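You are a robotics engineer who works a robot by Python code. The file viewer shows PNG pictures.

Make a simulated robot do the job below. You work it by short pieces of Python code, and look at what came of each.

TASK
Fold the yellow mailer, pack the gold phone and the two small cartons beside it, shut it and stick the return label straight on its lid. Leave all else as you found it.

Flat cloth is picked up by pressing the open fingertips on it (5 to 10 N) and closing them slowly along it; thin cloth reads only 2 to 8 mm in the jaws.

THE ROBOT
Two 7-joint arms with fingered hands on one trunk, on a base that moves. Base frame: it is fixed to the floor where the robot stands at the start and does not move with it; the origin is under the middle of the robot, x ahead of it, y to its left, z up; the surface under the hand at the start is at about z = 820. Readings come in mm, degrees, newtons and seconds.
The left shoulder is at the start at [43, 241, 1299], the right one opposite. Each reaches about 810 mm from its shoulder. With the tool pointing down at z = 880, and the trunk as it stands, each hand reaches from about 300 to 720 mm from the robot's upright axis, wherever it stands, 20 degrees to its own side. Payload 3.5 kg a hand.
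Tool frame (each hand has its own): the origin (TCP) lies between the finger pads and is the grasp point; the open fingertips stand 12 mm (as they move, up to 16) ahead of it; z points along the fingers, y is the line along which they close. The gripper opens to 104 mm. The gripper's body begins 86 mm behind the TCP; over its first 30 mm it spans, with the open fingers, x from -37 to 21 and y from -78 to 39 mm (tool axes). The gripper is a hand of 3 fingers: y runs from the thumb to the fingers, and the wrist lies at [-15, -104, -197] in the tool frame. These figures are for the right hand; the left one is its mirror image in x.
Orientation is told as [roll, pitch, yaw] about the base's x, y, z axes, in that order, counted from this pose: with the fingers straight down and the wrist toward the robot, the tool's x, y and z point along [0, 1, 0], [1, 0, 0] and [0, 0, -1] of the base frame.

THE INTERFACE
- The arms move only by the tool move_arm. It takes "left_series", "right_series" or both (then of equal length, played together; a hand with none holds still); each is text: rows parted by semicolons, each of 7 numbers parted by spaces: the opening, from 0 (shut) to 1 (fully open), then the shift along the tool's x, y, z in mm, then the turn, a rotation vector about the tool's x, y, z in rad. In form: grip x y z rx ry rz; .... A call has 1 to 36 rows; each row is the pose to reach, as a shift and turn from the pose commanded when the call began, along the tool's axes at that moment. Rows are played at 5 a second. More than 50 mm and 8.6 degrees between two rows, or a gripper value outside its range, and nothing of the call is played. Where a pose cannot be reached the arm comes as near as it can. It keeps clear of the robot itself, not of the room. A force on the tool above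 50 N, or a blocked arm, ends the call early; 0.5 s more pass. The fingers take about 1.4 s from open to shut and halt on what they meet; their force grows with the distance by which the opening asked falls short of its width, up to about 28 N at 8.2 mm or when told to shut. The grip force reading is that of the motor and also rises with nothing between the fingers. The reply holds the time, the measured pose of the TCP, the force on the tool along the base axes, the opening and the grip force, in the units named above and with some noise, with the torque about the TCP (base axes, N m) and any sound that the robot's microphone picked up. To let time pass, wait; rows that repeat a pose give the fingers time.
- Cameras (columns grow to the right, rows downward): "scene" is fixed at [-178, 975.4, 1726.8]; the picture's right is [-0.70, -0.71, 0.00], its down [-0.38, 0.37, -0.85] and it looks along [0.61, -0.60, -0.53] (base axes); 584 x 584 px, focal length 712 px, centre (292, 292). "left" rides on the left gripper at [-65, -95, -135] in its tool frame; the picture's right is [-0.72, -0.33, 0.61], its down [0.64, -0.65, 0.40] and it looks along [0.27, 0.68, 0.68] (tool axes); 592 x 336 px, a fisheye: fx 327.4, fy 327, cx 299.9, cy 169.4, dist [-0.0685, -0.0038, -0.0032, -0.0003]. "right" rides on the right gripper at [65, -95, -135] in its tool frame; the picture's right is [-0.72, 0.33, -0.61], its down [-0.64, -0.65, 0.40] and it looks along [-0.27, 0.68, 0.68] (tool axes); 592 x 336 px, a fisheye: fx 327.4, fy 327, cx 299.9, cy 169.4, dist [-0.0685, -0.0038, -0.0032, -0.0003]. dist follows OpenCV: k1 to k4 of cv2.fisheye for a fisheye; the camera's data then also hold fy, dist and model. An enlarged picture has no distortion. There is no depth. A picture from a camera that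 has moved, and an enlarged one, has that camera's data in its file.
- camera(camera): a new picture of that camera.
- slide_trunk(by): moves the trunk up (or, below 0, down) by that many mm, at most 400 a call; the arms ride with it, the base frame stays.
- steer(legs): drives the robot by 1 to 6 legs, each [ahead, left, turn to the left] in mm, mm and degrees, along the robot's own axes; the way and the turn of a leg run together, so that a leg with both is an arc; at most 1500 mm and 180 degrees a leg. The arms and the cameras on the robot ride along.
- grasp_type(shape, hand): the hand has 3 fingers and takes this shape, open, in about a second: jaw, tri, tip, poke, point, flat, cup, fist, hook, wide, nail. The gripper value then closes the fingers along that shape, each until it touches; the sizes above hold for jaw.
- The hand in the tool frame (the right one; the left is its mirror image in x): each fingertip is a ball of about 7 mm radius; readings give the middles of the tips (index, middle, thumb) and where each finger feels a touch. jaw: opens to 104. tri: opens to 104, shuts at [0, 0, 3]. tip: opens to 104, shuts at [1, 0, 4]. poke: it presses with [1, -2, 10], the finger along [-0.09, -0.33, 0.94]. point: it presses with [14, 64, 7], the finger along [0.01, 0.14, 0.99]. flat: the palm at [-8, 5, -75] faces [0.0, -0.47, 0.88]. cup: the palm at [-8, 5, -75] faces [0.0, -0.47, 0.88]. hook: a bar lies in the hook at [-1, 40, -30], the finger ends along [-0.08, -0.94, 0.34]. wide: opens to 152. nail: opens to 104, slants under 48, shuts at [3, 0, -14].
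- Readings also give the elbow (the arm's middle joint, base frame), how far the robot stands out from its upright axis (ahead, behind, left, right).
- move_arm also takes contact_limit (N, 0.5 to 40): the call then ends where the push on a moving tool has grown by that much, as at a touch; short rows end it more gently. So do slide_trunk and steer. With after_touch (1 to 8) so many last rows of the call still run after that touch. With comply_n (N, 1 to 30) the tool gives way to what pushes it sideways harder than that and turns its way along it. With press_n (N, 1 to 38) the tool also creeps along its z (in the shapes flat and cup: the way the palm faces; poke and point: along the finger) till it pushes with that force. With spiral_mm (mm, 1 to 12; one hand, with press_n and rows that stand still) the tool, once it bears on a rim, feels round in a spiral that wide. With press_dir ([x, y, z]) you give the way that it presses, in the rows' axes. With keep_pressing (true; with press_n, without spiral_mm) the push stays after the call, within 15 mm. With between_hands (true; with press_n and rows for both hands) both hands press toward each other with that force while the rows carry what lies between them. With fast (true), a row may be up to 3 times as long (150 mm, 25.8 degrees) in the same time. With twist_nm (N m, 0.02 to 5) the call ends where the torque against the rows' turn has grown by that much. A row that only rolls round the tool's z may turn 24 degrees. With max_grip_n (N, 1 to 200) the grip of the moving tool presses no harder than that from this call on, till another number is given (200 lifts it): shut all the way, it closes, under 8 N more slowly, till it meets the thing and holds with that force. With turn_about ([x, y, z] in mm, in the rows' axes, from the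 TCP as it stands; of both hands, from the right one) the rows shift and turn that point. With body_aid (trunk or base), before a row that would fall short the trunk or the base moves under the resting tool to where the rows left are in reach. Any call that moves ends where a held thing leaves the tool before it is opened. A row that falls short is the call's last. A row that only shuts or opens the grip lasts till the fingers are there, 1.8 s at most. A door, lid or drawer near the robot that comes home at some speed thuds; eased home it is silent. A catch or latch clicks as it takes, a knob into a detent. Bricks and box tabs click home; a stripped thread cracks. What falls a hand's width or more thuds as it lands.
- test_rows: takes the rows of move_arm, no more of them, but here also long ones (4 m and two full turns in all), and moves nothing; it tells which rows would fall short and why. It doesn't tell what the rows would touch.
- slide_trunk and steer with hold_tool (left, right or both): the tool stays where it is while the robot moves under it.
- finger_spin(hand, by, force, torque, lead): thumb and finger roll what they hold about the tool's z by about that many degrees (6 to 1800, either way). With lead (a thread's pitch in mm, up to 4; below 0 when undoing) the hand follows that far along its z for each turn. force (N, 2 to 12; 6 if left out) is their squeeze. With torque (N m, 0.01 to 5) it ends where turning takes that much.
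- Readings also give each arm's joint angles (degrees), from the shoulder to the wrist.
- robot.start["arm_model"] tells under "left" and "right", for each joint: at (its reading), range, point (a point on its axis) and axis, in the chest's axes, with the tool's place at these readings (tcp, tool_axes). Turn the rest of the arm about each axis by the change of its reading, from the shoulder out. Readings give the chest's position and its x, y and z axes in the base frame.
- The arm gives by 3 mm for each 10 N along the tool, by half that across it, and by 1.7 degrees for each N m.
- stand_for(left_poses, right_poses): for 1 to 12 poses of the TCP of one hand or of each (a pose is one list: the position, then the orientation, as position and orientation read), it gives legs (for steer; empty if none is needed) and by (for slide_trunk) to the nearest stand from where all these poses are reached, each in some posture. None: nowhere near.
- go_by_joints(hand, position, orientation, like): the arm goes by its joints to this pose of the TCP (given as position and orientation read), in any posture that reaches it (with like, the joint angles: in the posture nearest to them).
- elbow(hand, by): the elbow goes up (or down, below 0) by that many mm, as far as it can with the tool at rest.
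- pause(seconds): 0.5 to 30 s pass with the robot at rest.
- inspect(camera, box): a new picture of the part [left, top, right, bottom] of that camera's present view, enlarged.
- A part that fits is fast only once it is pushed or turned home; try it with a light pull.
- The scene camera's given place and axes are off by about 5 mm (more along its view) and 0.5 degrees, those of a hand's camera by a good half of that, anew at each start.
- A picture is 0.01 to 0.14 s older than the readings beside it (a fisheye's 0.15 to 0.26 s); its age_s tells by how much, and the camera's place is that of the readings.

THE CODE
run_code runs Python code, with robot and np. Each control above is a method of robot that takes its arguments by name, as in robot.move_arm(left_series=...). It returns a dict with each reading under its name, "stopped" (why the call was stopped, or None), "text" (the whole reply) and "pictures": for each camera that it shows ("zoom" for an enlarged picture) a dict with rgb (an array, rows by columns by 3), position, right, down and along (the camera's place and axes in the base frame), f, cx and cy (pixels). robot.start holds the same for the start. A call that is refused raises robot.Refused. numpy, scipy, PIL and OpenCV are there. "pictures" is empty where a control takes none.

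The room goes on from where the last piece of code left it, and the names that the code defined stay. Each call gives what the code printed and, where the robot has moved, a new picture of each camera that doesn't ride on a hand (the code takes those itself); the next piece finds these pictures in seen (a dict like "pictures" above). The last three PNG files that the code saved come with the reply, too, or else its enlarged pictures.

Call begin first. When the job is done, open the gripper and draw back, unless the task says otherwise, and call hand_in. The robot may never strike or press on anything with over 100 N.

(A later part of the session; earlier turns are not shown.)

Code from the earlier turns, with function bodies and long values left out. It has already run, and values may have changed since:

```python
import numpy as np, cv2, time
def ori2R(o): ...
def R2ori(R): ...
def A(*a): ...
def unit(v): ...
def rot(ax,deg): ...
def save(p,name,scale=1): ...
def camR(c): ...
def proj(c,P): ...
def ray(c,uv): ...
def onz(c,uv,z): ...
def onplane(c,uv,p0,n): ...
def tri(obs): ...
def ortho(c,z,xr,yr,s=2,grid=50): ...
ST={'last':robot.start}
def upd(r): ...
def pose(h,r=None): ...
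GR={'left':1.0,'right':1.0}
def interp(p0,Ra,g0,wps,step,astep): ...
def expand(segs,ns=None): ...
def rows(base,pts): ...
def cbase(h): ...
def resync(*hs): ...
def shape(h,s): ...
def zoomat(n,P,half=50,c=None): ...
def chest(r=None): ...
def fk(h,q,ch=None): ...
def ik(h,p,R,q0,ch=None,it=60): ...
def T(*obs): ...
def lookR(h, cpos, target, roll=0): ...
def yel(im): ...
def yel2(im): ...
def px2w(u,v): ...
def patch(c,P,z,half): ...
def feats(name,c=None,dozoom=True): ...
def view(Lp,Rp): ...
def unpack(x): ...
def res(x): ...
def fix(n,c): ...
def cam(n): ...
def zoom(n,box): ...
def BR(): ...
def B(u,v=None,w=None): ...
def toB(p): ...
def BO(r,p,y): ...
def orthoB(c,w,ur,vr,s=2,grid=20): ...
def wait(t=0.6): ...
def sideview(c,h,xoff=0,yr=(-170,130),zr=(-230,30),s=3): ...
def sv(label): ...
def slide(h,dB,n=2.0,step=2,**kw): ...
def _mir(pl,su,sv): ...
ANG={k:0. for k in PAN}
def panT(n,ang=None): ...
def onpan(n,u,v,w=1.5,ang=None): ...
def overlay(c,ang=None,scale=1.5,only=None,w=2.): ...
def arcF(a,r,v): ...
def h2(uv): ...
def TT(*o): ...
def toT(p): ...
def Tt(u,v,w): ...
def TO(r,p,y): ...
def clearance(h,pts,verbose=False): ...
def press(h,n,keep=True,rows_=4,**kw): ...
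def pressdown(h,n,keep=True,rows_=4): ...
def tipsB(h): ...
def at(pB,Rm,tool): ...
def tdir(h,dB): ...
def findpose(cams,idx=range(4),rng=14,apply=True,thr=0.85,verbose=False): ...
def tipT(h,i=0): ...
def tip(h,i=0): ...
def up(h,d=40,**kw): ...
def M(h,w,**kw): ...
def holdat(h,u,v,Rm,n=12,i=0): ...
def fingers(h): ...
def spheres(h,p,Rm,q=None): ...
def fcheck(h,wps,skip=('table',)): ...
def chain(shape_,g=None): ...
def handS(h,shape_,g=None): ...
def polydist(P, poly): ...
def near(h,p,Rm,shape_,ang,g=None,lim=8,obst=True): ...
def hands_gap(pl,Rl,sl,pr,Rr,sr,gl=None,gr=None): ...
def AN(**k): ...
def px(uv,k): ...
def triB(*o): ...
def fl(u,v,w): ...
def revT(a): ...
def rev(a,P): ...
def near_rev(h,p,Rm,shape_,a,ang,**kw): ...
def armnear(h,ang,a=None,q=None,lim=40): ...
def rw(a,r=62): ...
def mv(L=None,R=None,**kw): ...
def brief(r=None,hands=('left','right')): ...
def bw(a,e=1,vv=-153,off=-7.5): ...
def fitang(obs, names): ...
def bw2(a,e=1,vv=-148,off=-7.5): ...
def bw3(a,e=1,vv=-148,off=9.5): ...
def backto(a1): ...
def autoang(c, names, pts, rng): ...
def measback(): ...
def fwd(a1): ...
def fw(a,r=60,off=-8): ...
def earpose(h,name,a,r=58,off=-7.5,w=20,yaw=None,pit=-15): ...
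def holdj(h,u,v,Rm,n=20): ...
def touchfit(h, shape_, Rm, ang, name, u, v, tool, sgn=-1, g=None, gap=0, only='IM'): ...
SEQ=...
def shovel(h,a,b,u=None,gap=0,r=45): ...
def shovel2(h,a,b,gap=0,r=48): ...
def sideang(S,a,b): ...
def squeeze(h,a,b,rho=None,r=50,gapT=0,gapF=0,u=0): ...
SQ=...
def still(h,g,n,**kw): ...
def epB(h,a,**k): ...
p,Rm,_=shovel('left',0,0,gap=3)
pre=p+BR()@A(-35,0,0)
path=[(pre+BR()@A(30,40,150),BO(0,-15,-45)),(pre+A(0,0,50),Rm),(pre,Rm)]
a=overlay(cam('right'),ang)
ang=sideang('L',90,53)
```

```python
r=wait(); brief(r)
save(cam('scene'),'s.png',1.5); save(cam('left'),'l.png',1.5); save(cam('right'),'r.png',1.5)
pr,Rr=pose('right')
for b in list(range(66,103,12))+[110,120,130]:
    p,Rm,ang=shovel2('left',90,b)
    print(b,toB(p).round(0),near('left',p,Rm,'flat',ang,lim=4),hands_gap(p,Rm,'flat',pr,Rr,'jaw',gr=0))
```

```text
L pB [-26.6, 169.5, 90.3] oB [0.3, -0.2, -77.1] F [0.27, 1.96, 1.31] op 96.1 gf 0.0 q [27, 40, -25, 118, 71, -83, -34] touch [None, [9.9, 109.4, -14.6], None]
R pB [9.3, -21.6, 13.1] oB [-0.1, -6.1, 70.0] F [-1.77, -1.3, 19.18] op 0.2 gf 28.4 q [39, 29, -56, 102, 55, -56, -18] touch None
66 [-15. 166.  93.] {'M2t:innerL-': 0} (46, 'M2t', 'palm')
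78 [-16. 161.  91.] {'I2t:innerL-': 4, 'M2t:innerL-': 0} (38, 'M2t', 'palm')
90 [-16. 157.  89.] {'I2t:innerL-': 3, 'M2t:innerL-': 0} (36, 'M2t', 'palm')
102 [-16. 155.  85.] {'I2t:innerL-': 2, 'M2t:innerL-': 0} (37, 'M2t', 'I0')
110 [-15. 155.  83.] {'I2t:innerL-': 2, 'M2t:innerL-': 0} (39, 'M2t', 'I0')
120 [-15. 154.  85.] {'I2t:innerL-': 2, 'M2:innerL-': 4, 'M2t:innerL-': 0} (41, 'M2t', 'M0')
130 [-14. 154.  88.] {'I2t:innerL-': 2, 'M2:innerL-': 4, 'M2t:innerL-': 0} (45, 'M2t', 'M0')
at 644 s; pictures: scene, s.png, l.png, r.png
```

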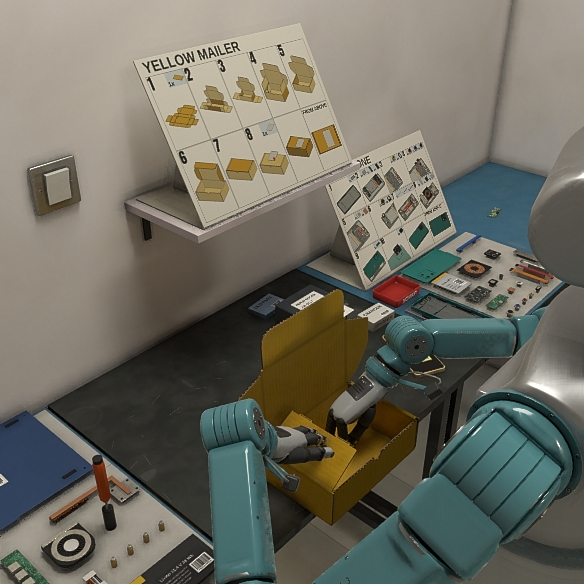

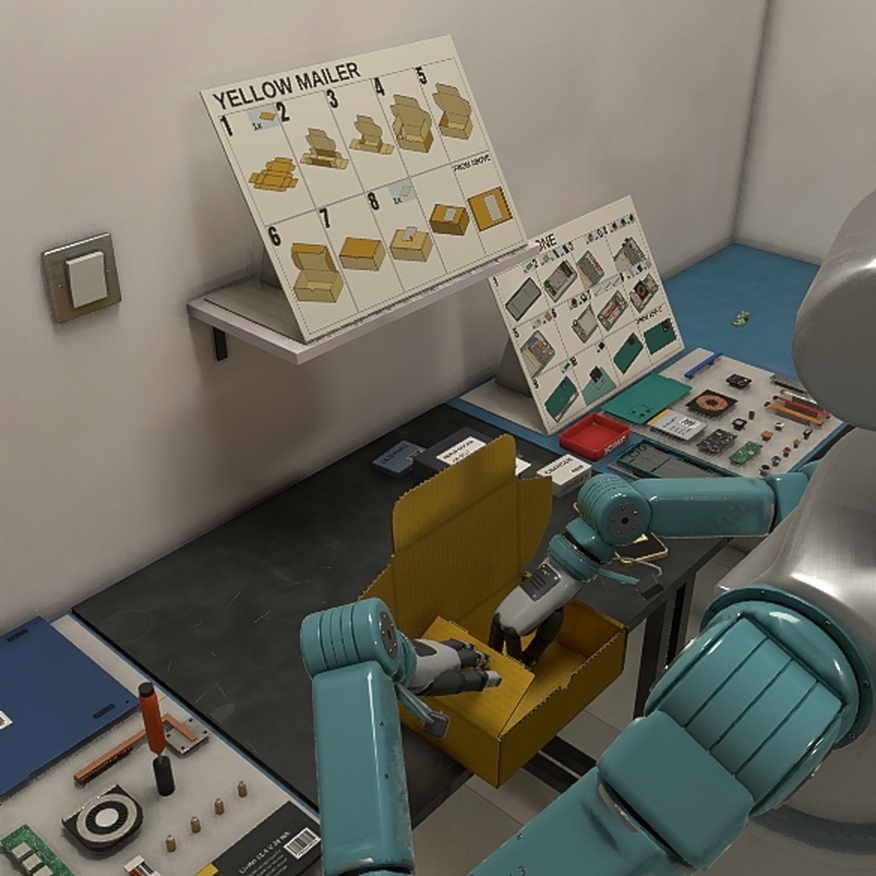

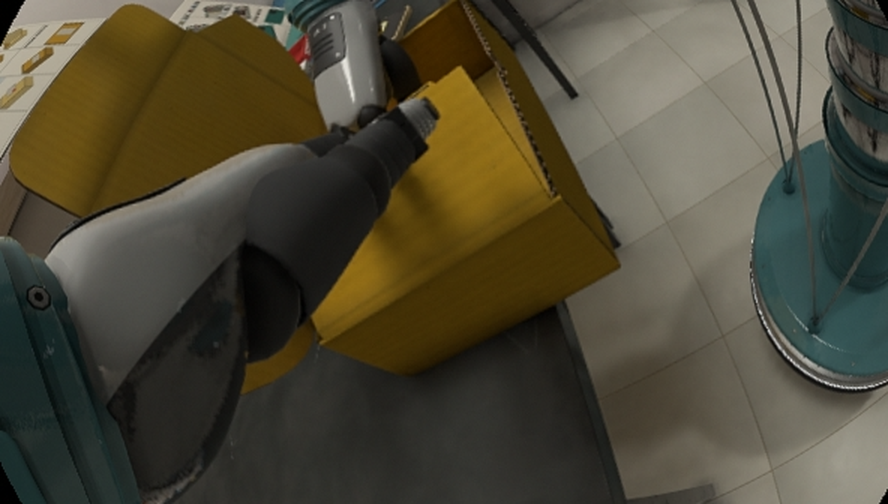

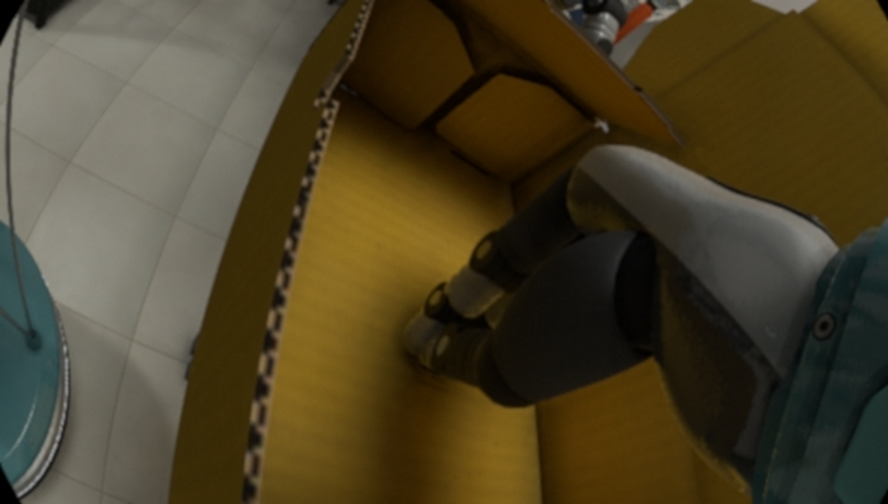

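```python
r=mv(L=[shovel2('left',90,b)[:2] for b in range(66,103,6)],step=8)
wait(); save(cam('left'),'l.png',1.5); save(cam('right'),'r.png',1.5)
```

```text
L pB [-17.3, 156.0, 85.8] oB [-0.1, 18.3, -79.9] F [-0.2, -0.2, 1.2] op 96.1 gf 0.0 q [42, 31, -40, 113, 60, -99, -26] touch [None, [11.3, 108.1, -15.3], None]
at 647 s; pictures: scene, l.png, r.png
```

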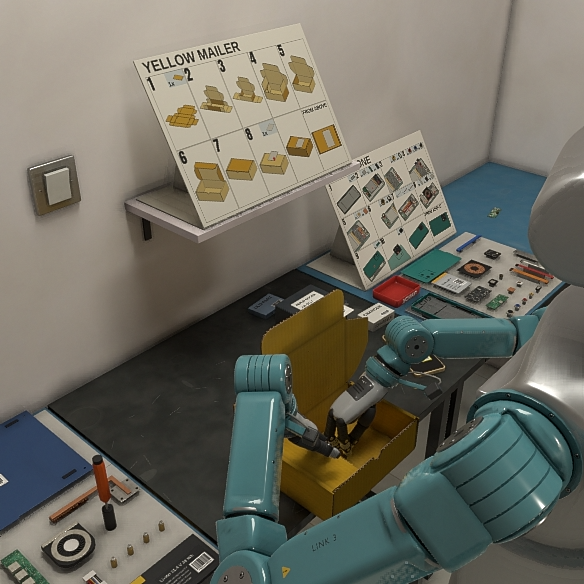

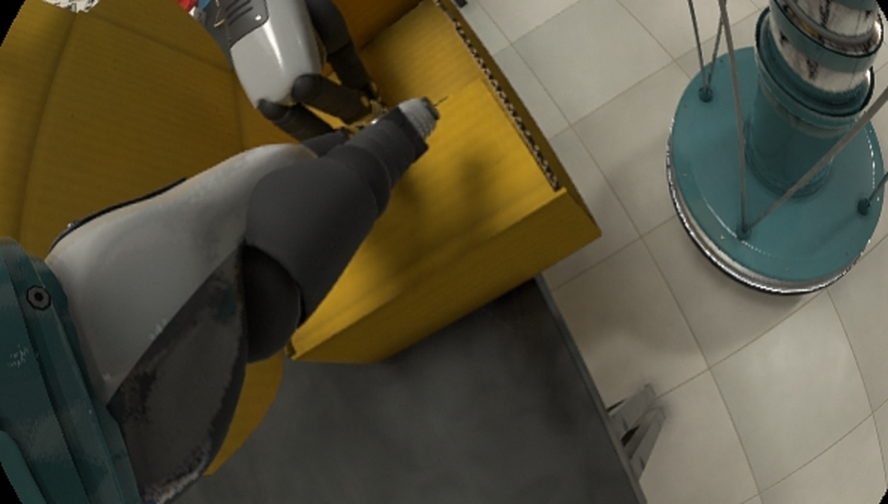

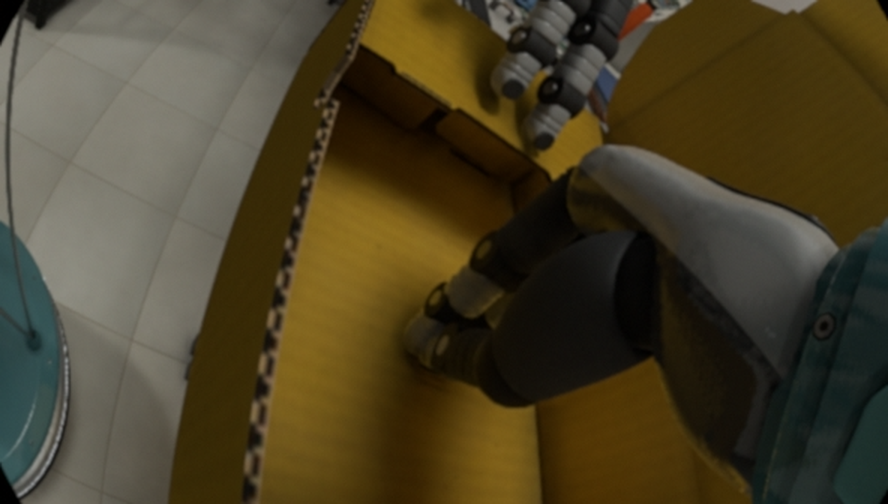

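```python
r=mv(L=[shovel2('left',90,b)[:2] for b in range(106,131,4)],step=8)
wait(); save(cam('left'),'l.png',1.5); save(cam('right'),'r.png',1.5)
```

```text
L pB [-15.5, 154.5, 88.4] oB [0.3, 34.7, -79.4] F [1.0, -0.4, 1.8] op 96.1 gf 0.1 q [55, 27, -58, 106, 58, -106, -16] touch [None, [11.6, 106.1, -13.9], None]
at 649 s; pictures: scene, l.png, r.png
```

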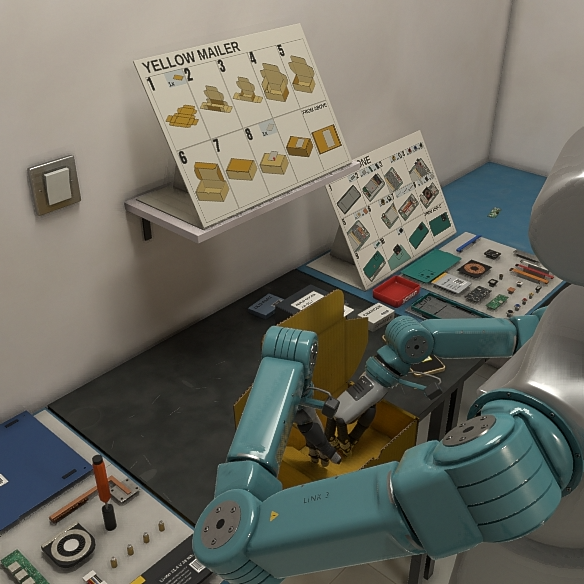

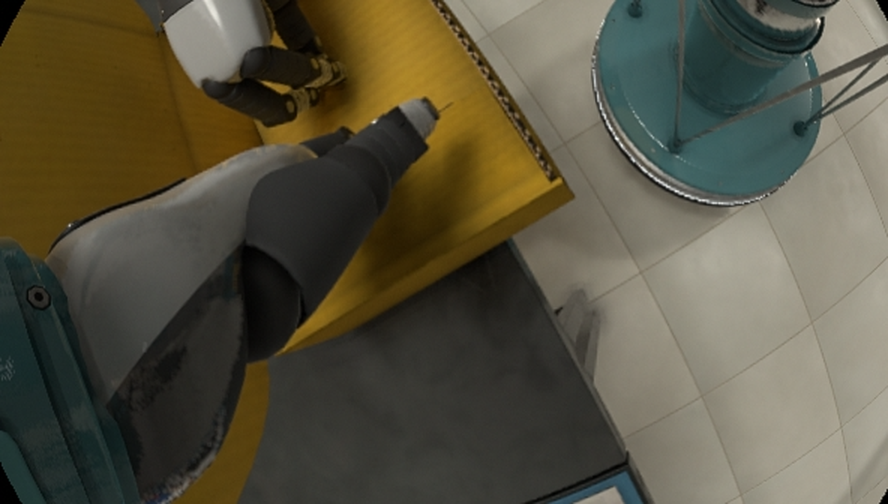

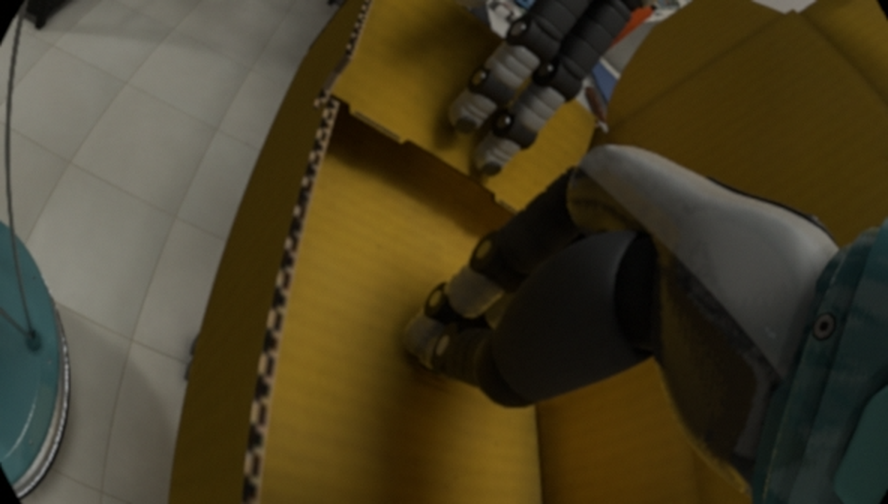

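```python
w=[shovel2('left',90,b)[:2] for b in range(122,60,-8)]+[shovel('left',a,b)[:2] for a,b in [(85,55),(78,50),(70,45),(62,40)]]
p,Rm=w[-1]; w.append((p+BR()@A(0,25,30),Rm))
r=mv(L=w,step=10)
wait(); cl=cam('left'); cr=cam('right'); cs=cam('scene')
ang=sideang('L',61,76)
save(overlay(cl,ang),'l.png'); save(overlay(cr,ang),'r.png'); save(overlay(cs,ang,2)[500:1168,300:1000],'s.png')
```

```text
L pB [-40.5, 261.1, 106.2] oB [-0.2, -13.5, -70.7] F [0.1, 0.4, -0.1] op 0.0 gf 0.0 q [10, 70, -18, 117, 106, -51, -55] touch None
at 655 s; pictures: scene, l.png, r.png, s.png
```

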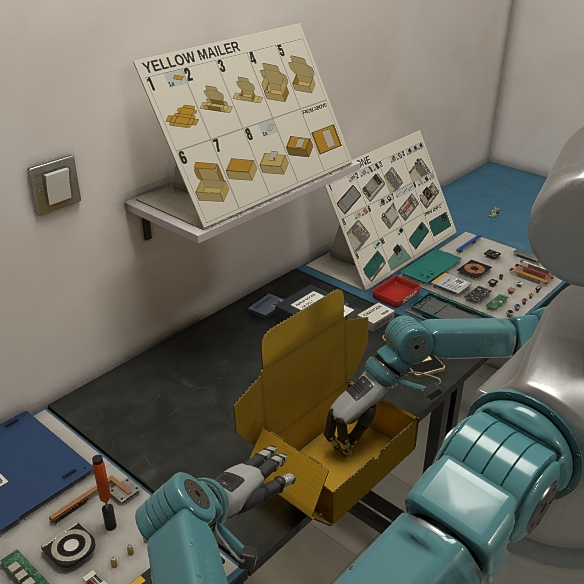

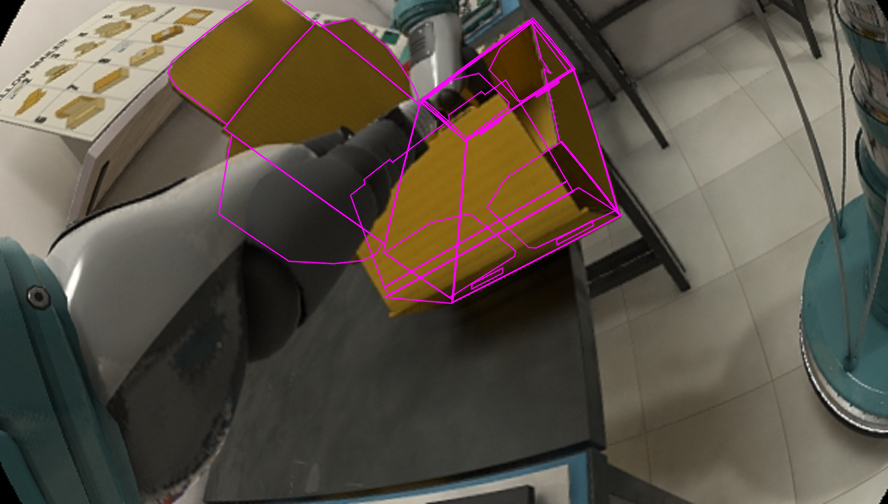

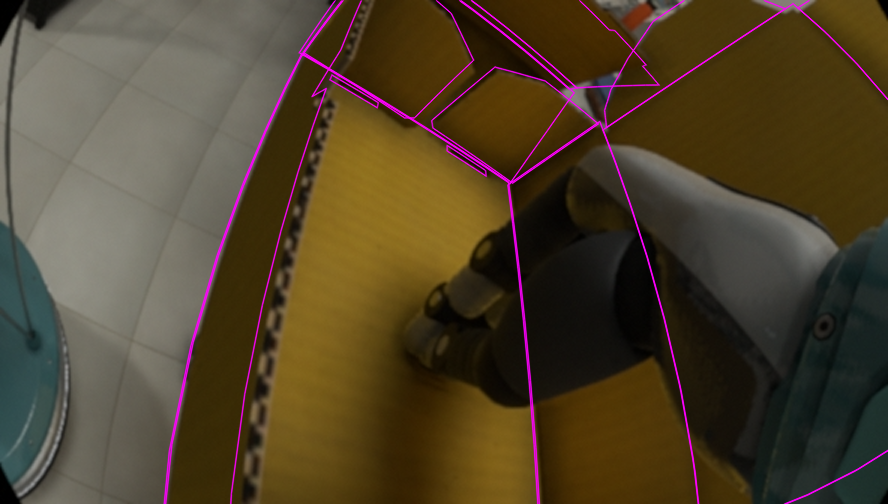

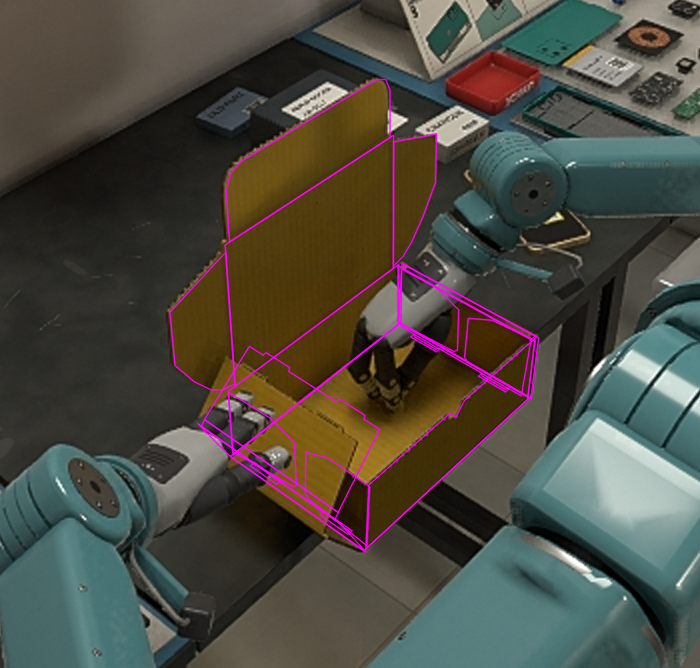

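```python
print(triB((cs,(657,941),2),(cl,(503,96),1.5)), triB((cs,(627,1035),2),(cl,(586,210),1.5)))
for a,b in [(48,76),(50,72),(52,70),(54,68),(52,76)]:
    ang=sideang('L',a,b); print(a,b,onpan('innerL',-68.5,263.5,0,ang).round(0),onpan('sideL',-75.5,188,0,ang).round(0))
ang=sideang('L',51,74)
save(overlay(cl,ang),'l.png'); save(overlay(cs,ang,2)[500:1168,300:1000],'s.png')
```

```text
(array([-66.8, 119.6, 118.9]), [1.1, 1.1]) (array([-73.8, 161.1,  57.6]), [0.4, 0.4])
48 76 [-68. 124. 119.] [-75. 165.  54.]
50 72 [-68. 125. 122.] [-76. 163.  56.]
52 70 [-68. 123. 124.] [-76. 162.  57.]
54 68 [-68. 121. 125.] [-76. 160.  59.]
52 76 [-68. 116. 119.] [-76. 162.  57.]
at 655 s; pictures: l.png, s.png
```

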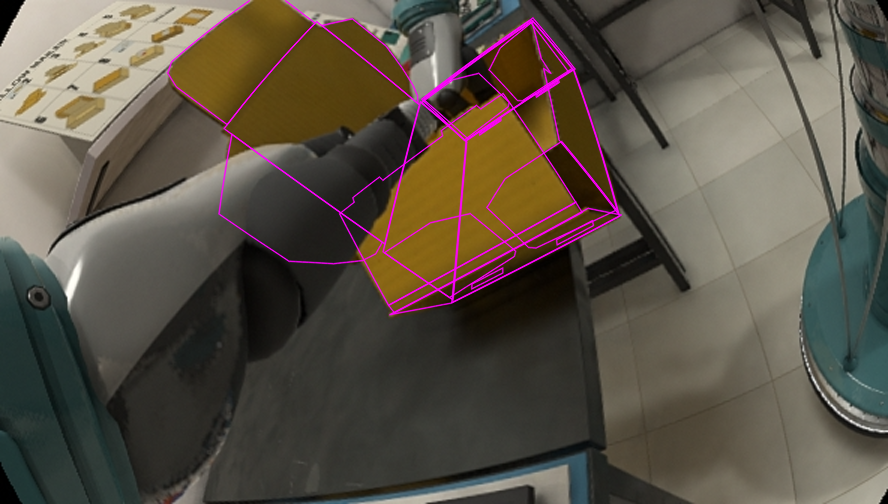

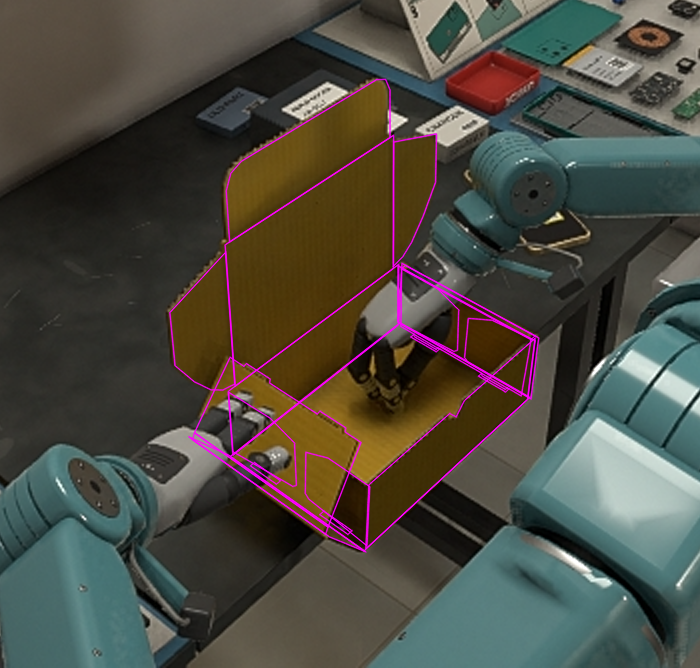

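```python
a0=sideang('L',51,76)
pr,Rr=pose('right')
for a,b,kw in [(51,76,dict(gapT=8,gapF=8)),(51,76,{})]+[(a,b,{}) for a,b in SQ[:12]]:
    p,Rm,g,ang=squeeze('left',a,b,**kw)
    print(a,b,toB(p).round(0),R2ori(Rm).round(0),round(g,2),near('left',p,Rm,'jaw',ang,g=g,lim=4),hands_gap(p,Rm,'jaw',pr,Rr,'jaw',gl=g,gr=0),'wrist',toT(p+Rm@A(15,-104,-197)).round(0),'cam',toT(p+Rm@A(-65,-95,-135)).round(0))
```

```text
51 76 [  0. 158.  77.] [ -0. -72. -87.] 0.62 {'wrist:leftparts': -50, 'wrist:table': -6} (124, 'M2t', 'palm') wrist [-131.  379.   40.] cam [-211.  318.   29.]
51 76 [  0. 152.  77.] [ -0. -69. -87.] 0.53 {'T2t:sideL-': 0, 'I2t:innerL-': 0, 'M2t:innerL-': 0, 'wrist:leftparts': -40} (117, 'M2t', 'palm') wrist [-131.  374.   50.] cam [-211.  313.   37.]
61 76 [ -0. 138.  82.] [  0. -59. -87.] 0.53 {'T2t:sideL-': 0, 'I2t:innerL-': 0, 'M2t:innerL-': 0, 'wrist:leftparts': 4} (99, 'M2t', 'palm') wrist [-131.  361.   94.] cam [-211.  304.   70.]
70 76 [ -0. 125.  84.] [  0. -50. -87.] 0.53 {'T2t:sideL-': 0, 'I2t:innerL-': 0, 'M2t:innerL-': 0} (82, 'M2t', 'palm') wrist [-131.  344.  129.] cam [-212.  291.   97.]
80 76 [  0. 110.  84.] [ -0. -41. -87.] 0.54 {'T2t:sideL-': 0, 'I2t:innerL-': 0, 'M2t:innerL-': 0} (63, 'M2t', 'palm') wrist [-131.  319.  165.] cam [-212.  272.  124.]
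90 78 [-0. 96. 80.] [ -0. -30. -87.] 0.54 {'T2t:sideL-': 0, 'I2t:innerL-': 0, 'M2t:innerL-': 0} (44, 'M2', 'palm') wrist [-132.  286.  198.] cam [-212.  247.  149.]
90 90 [-0. 94. 74.] [  0. -23. -87.] 0.53 {'T2t:sideL-': 0, 'I2t:innerL-': 0, 'M2t:innerL-': 0} (36, 'M1', 'palm') wrist [-132.  267.  215.] cam [-212.  235.  161.]
90 100 [ 0. 93. 68.] [ -0. -17. -87.] 0.52 {'T2t:sideL-': 0, 'I2t:innerL-': 0, 'M2t:innerL-': 0} (33, 'M1', 'palm') wrist [-132.  251.  226.] cam [-212.  225.  169.]
90 110 [-0. 93. 62.] [  0. -11. -87.] 0.49 {'T2t:sideL-': 0, 'I2t:innerL-': 0, 'M2t:innerL-': 0} (30, 'M1', 'palm') wrist [-132.  234.  235.] cam [-212.  214.  176.]
90 120 [ 0. 94. 56.] [ -0.  -8. -87.] 0.46 {'T2:sideL-': 4, 'T2t:sideL-': 0, 'I2t:innerL-': 0, 'M2t:innerL-': 0} (28, 'M0', 'palm') wrist [-132.  224.  237.] cam [-212.  208.  177.]
90 130 [-0. 95. 50.] [  0.  -4. -87.] 0.42 {'T2:sideL-': 4, 'T2t:sideL-': 0, 'I2t:innerL-': -1, 'M2t:innerL-': -1} (28, 'M0', 'palm') wrist [-132.  215.  238.] cam [-212.  202.  177.]
90 140 [ 0. 98. 44.] [  0.  -1. -87.] 0.37 {'T2:sideL-': 3, 'T2t:sideL-': 0, 'I2t:innerL-': -1, 'M2t:innerL-': -1} (32, 'M0', 'palm') wrist [-132.  207.  239.] cam [-212.  197.  177.]
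90 150 [ -0. 101.  39.] [  0.   0. -87.] 0.31 {'T2:sideL-': 3, 'T2t:sideL-': 0, 'I2:innerL-': 4, 'I2t:innerL-': -1, 'M2t:innerL-': -1} (38, 'M0', 'I0') wrist [-132.  205.  236.] cam [-212.  197.  174.]
90 160 [  0. 104.  34.] [  0.   1. -87.] 0.24 {'T2:sideL-': 3, 'T2t:sideL-': 0, 'I2:innerL-': 3, 'I2t:innerL-': -1, 'M2t:innerL-': -1} (45, 'M0', 'I0') wrist [-132.  207.  232.] cam [-212.  200.  170.]
at 655 s; pictures: none, as the robot has not moved
```

```python
def thumbp(h,a,b,pit,g,rho=60,gapT=0,u=0):
    S='R' if h=='right' else 'L'; sv=-1 if h=='right' else 1; ang=sideang(S,a,b)
    T_=onpan('side'+S,u,sv*(116+rho),-7-gapT,ang); Rm=BO(0,pit,-sv*90)
    return at(T_,Rm,(0,-(15+104*g)/2,4)),Rm,g,ang
TH=[thumbp('left',51,76,-50,.9,gapT=8),thumbp('left',51,76,-50,.9),thumbp('left',61,76,-48,.85),thumbp('left',70,76,-45,.75,rho=59),thumbp('left',80,76,-40,.62,rho=58)]
p,Rm,g,ang=TH[0]
for d in (90,60,45,30,15):
    q=p-Rm[:,2]*d; print('pre',d,toB(q).round(0),near('left',q,Rm,'jaw',ang,g=g,lim=8))
for p,Rm,g,ang in TH:
    print(toB(p).round(0),round(g,2),near('left',p,Rm,'jaw',ang,g=g,lim=8),hands_gap(p,Rm,'jaw',pr,Rr,'jaw',gl=g,gr=0),'wrist',toT(p+Rm@A(15,-104,-197)).round(0),'cam',toT(p+Rm@A(-65,-95,-135)).round(0))
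p,Rm,g,ang=TH[0]; pre=p-Rm[:,2]*70
print(toB(pre),near('left',pre,Rm,'flat',ang,lim=15))
p0,R0_=pose('left')
mv(L=[(p0+BR()@A(0,-10,55),R0_),(pre,Rm)]+[t[:2] for t in TH],test=True)
```

```text
pre 90 [  0. 204. 140.] {}
pre 60 [ -0. 181. 120.] {}
pre 45 [  0. 169. 111.] {}
pre 30 [  0. 158. 101.] {}
pre 15 [  0. 146.  92.] {'I2:innerL-': 7, 'I2t:innerL-': 6, 'M2t:innerL+': 7}
[  0. 135.  82.] 0.9 {'T2t:sideL-': 8, 'I1:innerL-': 5, 'I1:innerL+': 4, 'I2:innerL+': 6} (81, 'M2t', 'palm') wrist [-131.  354.  129.] cam [-211.  301.   96.]
[  0. 129.  87.] 0.9 {'T1:sideL-': 7, 'T2:sideL-': 1, 'T2t:sideL-': 0, 'T1:topL-': 7, 'T2:topL-': 3, 'T2t:topL+': 6} (77, 'M2t', 'palm') wrist [-131.  347.  134.] cam [-211.  295.  101.]
[  0. 121.  91.] 0.85 {'T2:sideL-': 3, 'T2t:sideL-': 0, 'T2:topL-': 5, 'T2t:topL+': 6, 'I2:innerL-': 8, 'I2t:innerL+': 8} (70, 'M2t', 'palm') wrist [-131.  338.  145.] cam [-212.  287.  111.]
[ -0. 114.  90.] 0.75 {'T2:sideL-': 4, 'T2t:sideL-': 0, 'T2:topL+': 7, 'T2t:topL+': 7, 'I2:innerL-': 3, 'I2t:innerL-': -1, 'M2:innerL-': 5, 'M2t:innerL-': -1} (63, 'M2t', 'palm') wrist [-131.  328.  156.] cam [-212.  278.  118.]
[  0. 107.  86.] 0.62 {'T2:sideL-': 5, 'T2t:sideL-': 0, 'I2:innerL-': 5, 'I2t:innerL-': 0, 'M2:innerL-': 6, 'M2t:innerL-': 0} (56, 'M2t', 'palm') wrist [-131.  314.  170.] cam [-212.  268.  128.]
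[-5.08494561e-15  1.88366053e+02  1.26907468e+02] {}
  [chk] left {} reach 480 ikerr 0.1 [ 27.  36. -30.  90. 116. -67. -82.]
every row is in reach
left fingertips at the last pose, as now bent (base frame): [[383.0, 321.0, 986.0], [406.0, 311.0, 988.0], [352.0, 363.0, 978.0]]
at 655 s; pictures: scene
```

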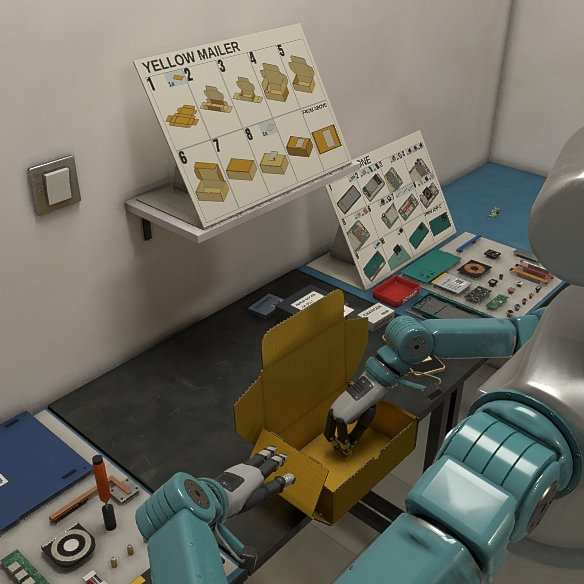

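```python
TH=[thumbp('left',51,76,-50,1.,gapT=7,rho=58),thumbp('left',51,76,-50,1.,rho=58),thumbp('left',61,76,-48,1.,rho=58),thumbp('left',70,76,-45,.95,rho=58),thumbp('left',80,76,-40,.8,rho=58)]
for p,Rm,g,ang in TH:
    print(toB(p).round(0),round(g,2),near('left',p,Rm,'jaw',ang,g=g,lim=8),hands_gap(p,Rm,'jaw',pr,Rr,'jaw',gl=g,gr=0))
p,Rm,g,ang=TH[0]; pre=p-Rm[:,2]*70
mv(L=[(p0+BR()@A(0,-10,55),R0_),(pre,Rm)])
shape('left','jaw')
mv(L=[(p,Rm,1.)],step=8,max_grip_n=14)
wait(); save(cam('left'),'l.png',1.5); save(cam('right'),'r.png',1.5)
```

```text
[  0. 129.  85.] 1.0 {'T2:sideL-': 7, 'T2t:sideL-': 7} (75, 'M2t', 'palm')
[  0. 124.  89.] 1.0 {'T1:sideL-': 5, 'T2:sideL-': 0, 'T2t:sideL-': 0, 'T1:topL-': 5, 'T2:topL-': 2, 'T2:topL+': 3, 'T2t:topL+': 7} (72, 'M2t', 'palm')
[  0. 115.  95.] 1.0 {'T1:sideL-': 7, 'T2:sideL-': 2, 'T2t:sideL-': 0, 'T1:topL-': 7, 'T2:topL-': 4, 'T2:topL+': 4, 'T2t:topL+': 7} (64, 'M2t', 'palm')
[ -0. 106.  96.] 0.95 {'T2:sideL-': 3, 'T2t:sideL-': 0, 'T2:topL-': 6, 'T2:topL+': 6, 'T2t:topL+': 8} (55, 'M2t', 'palm')
[ 0. 99. 92.] 0.8 {'T2:sideL-': 4, 'T2t:sideL-': 0, 'T2:topL+': 8, 'I2t:innerL-': 7, 'M2t:innerL-': 7} (45, 'M2t', 'palm')
L pB [-0.5, 182.3, 131.8] oB [0.1, -50.2, -90.1] F [0.4, 0.2, 0.4] op 0.0 gf 0.1 q [24, 40, -19, 85, 130, -80, -88] touch None
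L pB [-0.6, 128.3, 83.8] oB [-0.0, -49.9, -89.9] F [0.1, 0.0, -0.7] op 101.7 gf 0.0 q [23, 33, -23, 82, 124, -76, -92] touch None
at 661 s; pictures: scene, l.png, r.png
```

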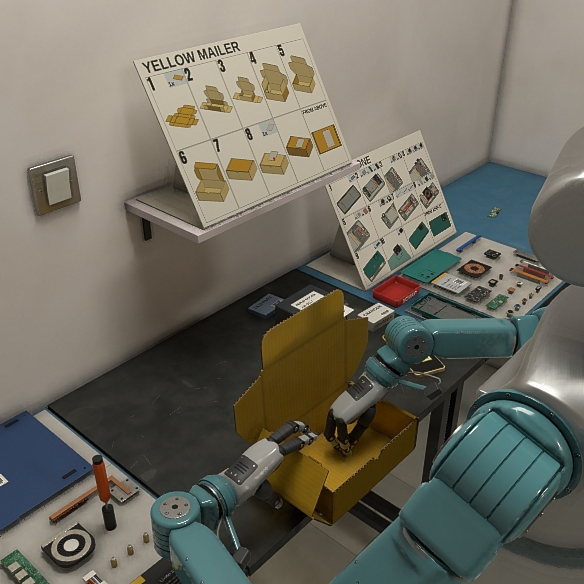

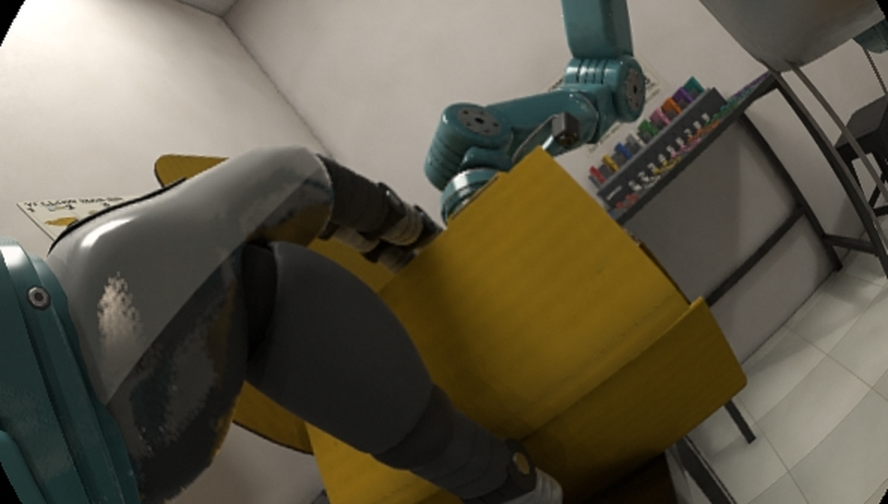

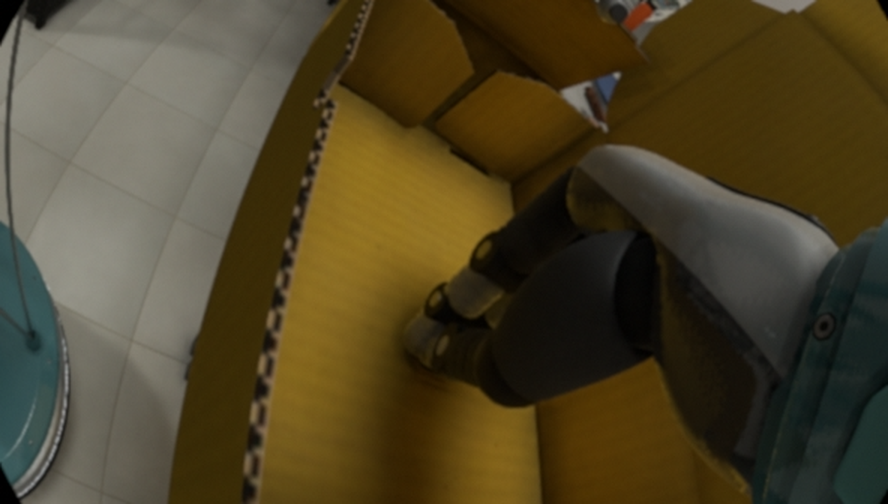

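```python
w=[t[:3] for t in TH[1:]]+[squeeze('left',90,78,gapF=5)[:3],squeeze('left',90,90)[:3]]
mv(L=w,step=4,astep=3)
wait(); save(cam('left'),'l.png',1.5); save(cam('right'),'r.png',1.5)
```

```text
L pB [-1.2, 94.6, 72.9] oB [-0.1, -22.5, -89.8] F [0.2, 0.9, 0.8] op 75.6 gf 5.0 q [34, 37, -39, 99, 96, -64, -63] touch [[-6.5, 42.2, 11.4], None, [0.2, -33.3, 6.0]]
at 666 s; pictures: scene, l.png, r.png
```

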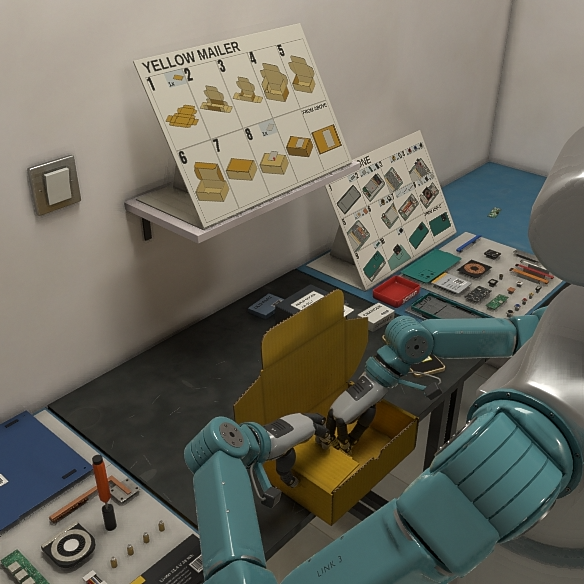

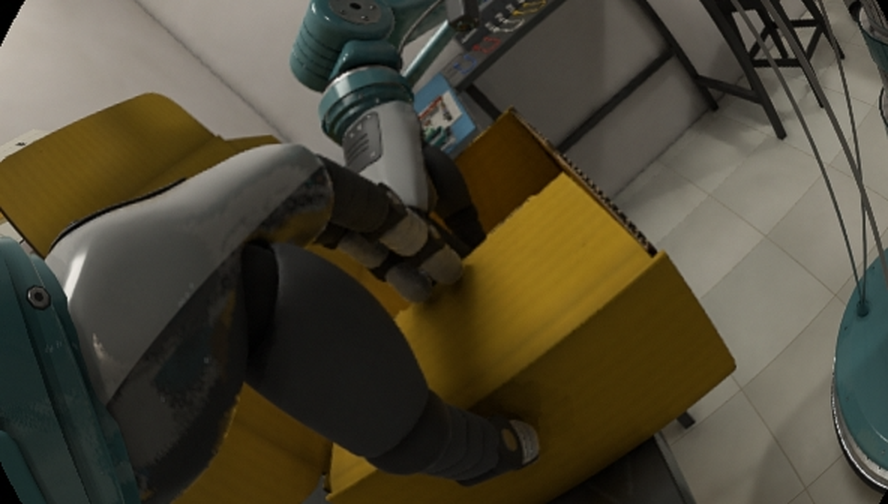

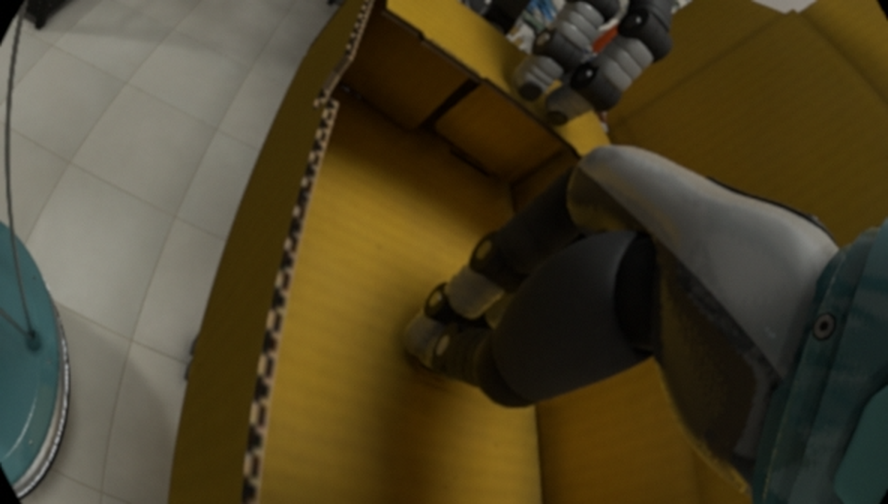

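```python
r=wait(); brief(r); print(tipsB('left'), ST['last']['left_fingertips'], GR); print(r['text'])
zoomat('right',B(0,55,75),70)
```

```text
L pB [-0.3, 93.3, 72.0] oB [-0.0, -22.7, -89.9] F [-0.08, 1.55, 0.03] op 62.1 gf 4.0 q [34, 37, -39, 98, 97, -64, -63] touch [[-5.9, 35.7, 9.6], None, [0.4, -29.3, 6.2]]
R pB [10.0, -21.5, 12.9] oB [-0.1, -6.2, 70.1] F [-1.4, -0.94, 19.04] op 0.2 gf 28.6 q [39, 29, -56, 102, 55, -56, -19] touch None
[[ -6.5  56.8  82. ]
 [  9.3  54.1  84.1]
 [ -0.5 124.1  56.6]] [[-6.2, 37.5, 4.8], [9.6, 40.8, 4.0], [-0.1, -34.4, 2.3]] {'left': 0.5321077262329784, 'right': 0.0}
time_s: 666.5
left_position: [392.8, 366.3, 892.0]
left_orientation: [0.0, -22.7, -87.0]
left_contact_force: [-0.3, 2.1, 0.8]
left_mean force: [-0.08, 1.55, 0.03]
left_ft_torque: [0.01, 0.01, 0.0]
left_opening: 62.1
left_finger_force: 4.0
left_shape: jaw
left_fingertips: [[-6.2, 37.5, 4.8], [9.6, 40.8, 4.0], [-0.1, -34.4, 2.3]]
left_touch: [[-5.9, 35.7, 9.6], -, [0.4, -29.3, 6.2]]
left_joint angles: [33.9, 37.3, -38.7, 98.5, 96.7, -64.1, -63.0]
left_elbow: [154.5, 672.4, 1016.1]
right_position: [409.0, 252.2, 832.9]
right_orientation: [-0.1, -6.2, 73.0]
right_contact_force: [-1.4, -0.9, 19.4]
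right_mean force: [-1.4, -0.94, 19.04]
right_still pressing with: 20
right_ft_torque: [0.08, 0.09, 0.0]
right_opening: 0.2
right_finger_force: 28.6
right_shape: jaw
right_fingertips: [[5.8, 0.4, 2.4], [-11.2, -0.1, 2.6], [-1.7, -1.5, 1.0]]
right_joint angles: [38.8, 28.7, -55.7, 101.9, 55.4, -55.6, -18.7]
right_elbow: [218.7, -95.5, 1009.3]
trunk travel left (down, up): [-325.0, 430.0]
robot x, y, heading: [-18.5, 257.0, 2.9]
stands out: [481.0, 240.0, 487.0, 438.0]
chest position: [18.3, 258.4, 1231.0]
chest axes: [[0.9929, 0.0511, -0.1071], [-0.0514, 0.9987, -0.0001], [0.107, 0.0056, 0.9942]]
at 666 s; pictures: scene, 776_zoom.png
```

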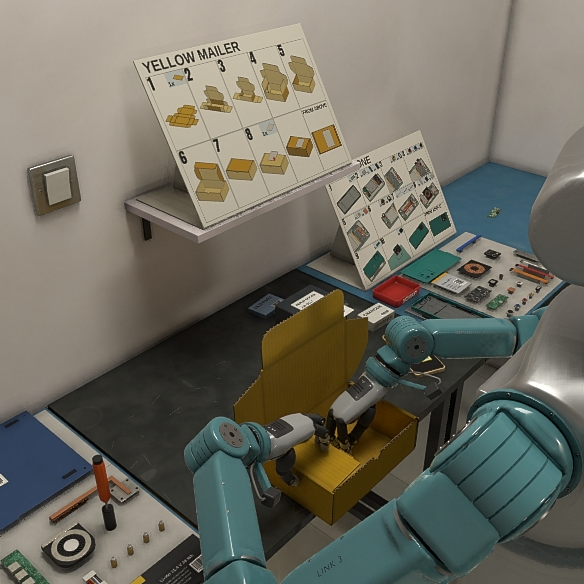

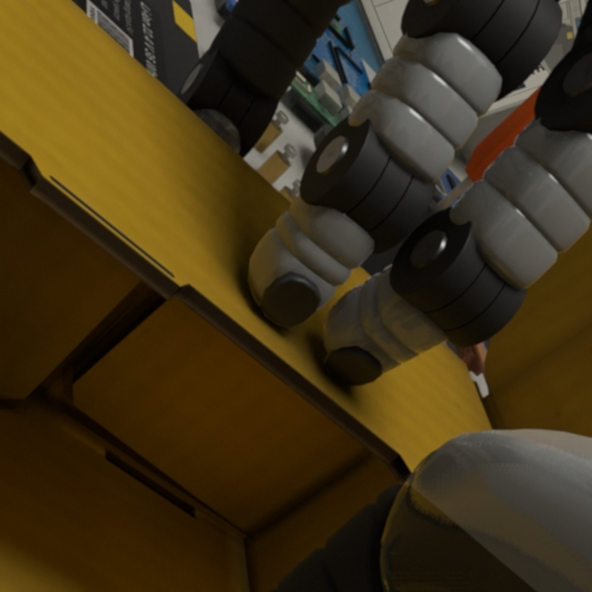

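```python
for b in (100,110,120,130,140,150,158):
    r=mv(L=[squeeze('left',90,b)[:3]],step=3,astep=3,hold=2)
    if np.linalg.norm(r['left_contact_force'])>8: break
wait(); print(tipsB('left')); save(cam('left'),'l.png',1.5); save(cam('right'),'r.png',1.5)
```

```text
L pB [-0.7, 93.5, 67.7] oB [0.2, -16.5, -89.7] F [-0.63, 4.24, 1.87] op 52.5 gf 1.7 q [37, 37, -42, 100, 90, -65, -57] touch [None, None, [0.1, -27.1, 4.7]]
L pB [-1.3, 94.9, 61.1] oB [-0.1, -10.9, -89.7] F [-0.19, 4.03, 1.08] op 47.7 gf 1.5 q [39, 37, -45, 101, 85, -67, -51] touch [[-6.1, 27.3, 8.6], None, [-0.1, -24.6, 3.7]]
L pB [-2.3, 94.7, 55.8] oB [-0.1, -7.5, -89.9] F [0.93, 2.32, 2.38] op 47.0 gf 2.2 q [41, 36, -47, 102, 81, -68, -48] touch [[-5.7, 26.1, 8.7], None, [-0.3, -25.2, 3.5]]
L pB [-1.0, 96.3, 49.5] oB [0.0, -4.0, -89.9] F [-0.35, 2.33, 3.64] op 41.3 gf 2.0 q [42, 35, -49, 102, 78, -70, -46] touch [[-6.2, 22.1, 8.5], None, [0.1, -22.9, 2.7]]
L pB [-1.5, 97.8, 43.8] oB [0.1, -1.2, -89.9] F [-0.68, 1.48, 3.37] op 37.3 gf 1.6 q [43, 35, -50, 101, 76, -71, -44] touch [[-6.2, 19.6, 6.8], None, [-0.1, -20.5, 2.6]]
L pB [-2.0, 101.8, 38.7] oB [0.0, 0.5, -89.8] F [0.13, 2.15, 2.61] op 30.9 gf 2.6 q [44, 34, -51, 101, 74, -72, -44] touch [[-6.0, 16.0, 6.4], None, [-0.2, -16.6, 3.1]]
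L pB [-1.0, 105.4, 34.4] oB [0.1, 1.0, -89.7] F [0.0, 4.01, 3.4] op 25.1 gf 2.9 q [43, 35, -51, 101, 74, -72, -44] touch [[-5.8, 11.9, 6.1], None, [-0.2, -13.6, 2.4]]
[[ -8.4  83.4  31.1]
 [  9.1  81.6  30.6]
 [ -2.4 125.6  32.5]]
at 678 s; pictures: scene, l.png, r.png
```

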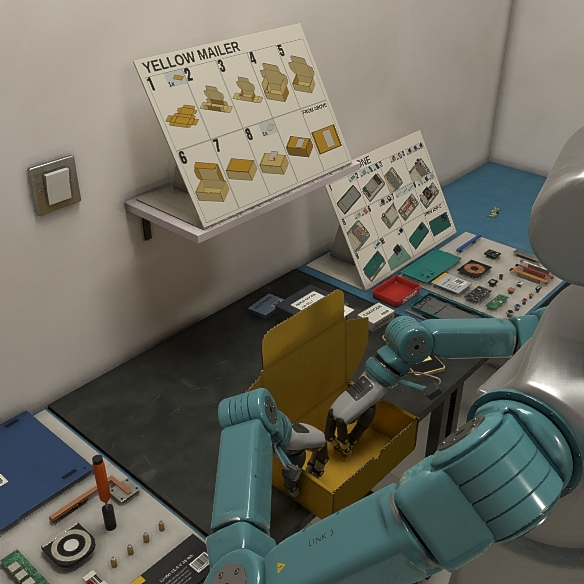

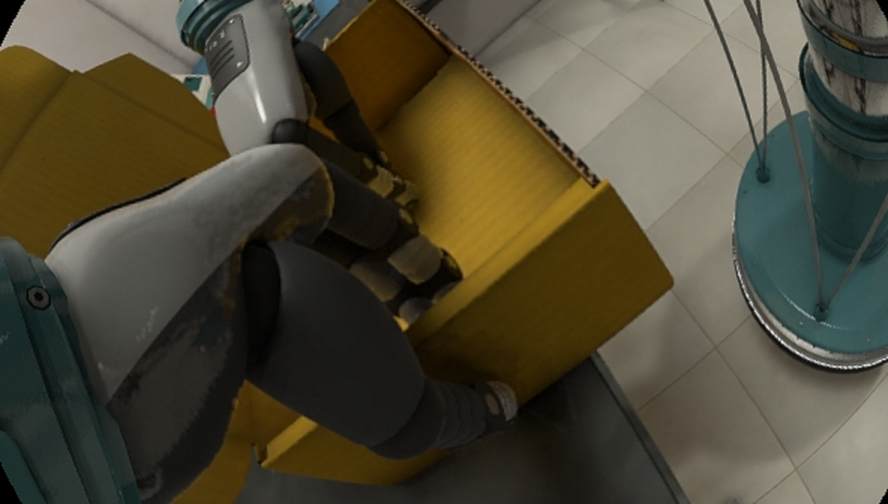

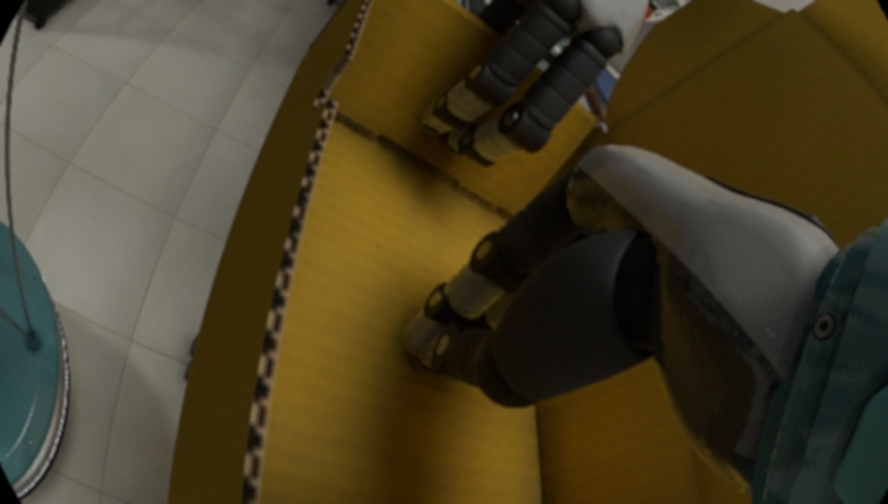

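```python
r=still('left',0.0,10,comply_n=1.5,max_grip_n=28); print(r.get('sound'), [l for l in r['text'].split('\n') if 'lick' in l or 'sound' in l]); 
r=wait(); brief(r); print(tipsB('left')); save(cam('left'),'l.png',1.5); save(cam('right'),'r.png',1.5)
```

```text
L pB [0.0, 110.0, 34.7] oB [-0.1, 1.0, -89.7] F [1.0, 3.61, 0.15] op 18.7 gf 27.6 q [43, 35, -51, 101, 74, -72, -45] touch [[-8.2, 9.7, 3.9], [11.0, 9.3, 3.0], [-0.7, -9.8, 2.3]]
None []
L pB [0.0, 110.5, 34.5] oB [-0.1, 1.0, -89.7] F [0.62, 3.51, 0.39] op 18.1 gf 28.5 q [43, 35, -51, 101, 74, -72, -45] touch [[-7.3, 8.5, 3.4], [11.1, 8.7, 2.6], [-0.3, -8.4, 1.5]]
R pB [10.0, -21.4, 12.8] oB [-0.2, -6.1, 70.0] F [-1.28, -0.72, 19.25] op 0.2 gf 27.7 q [39, 29, -56, 102, 55, -56, -19] touch None
[[ -7.9  97.9  32.6]
 [ 11.4  97.2  32.6]
 [ -0.3 124.2  33.3]]
at 683 s; pictures: scene, l.png, r.png
```

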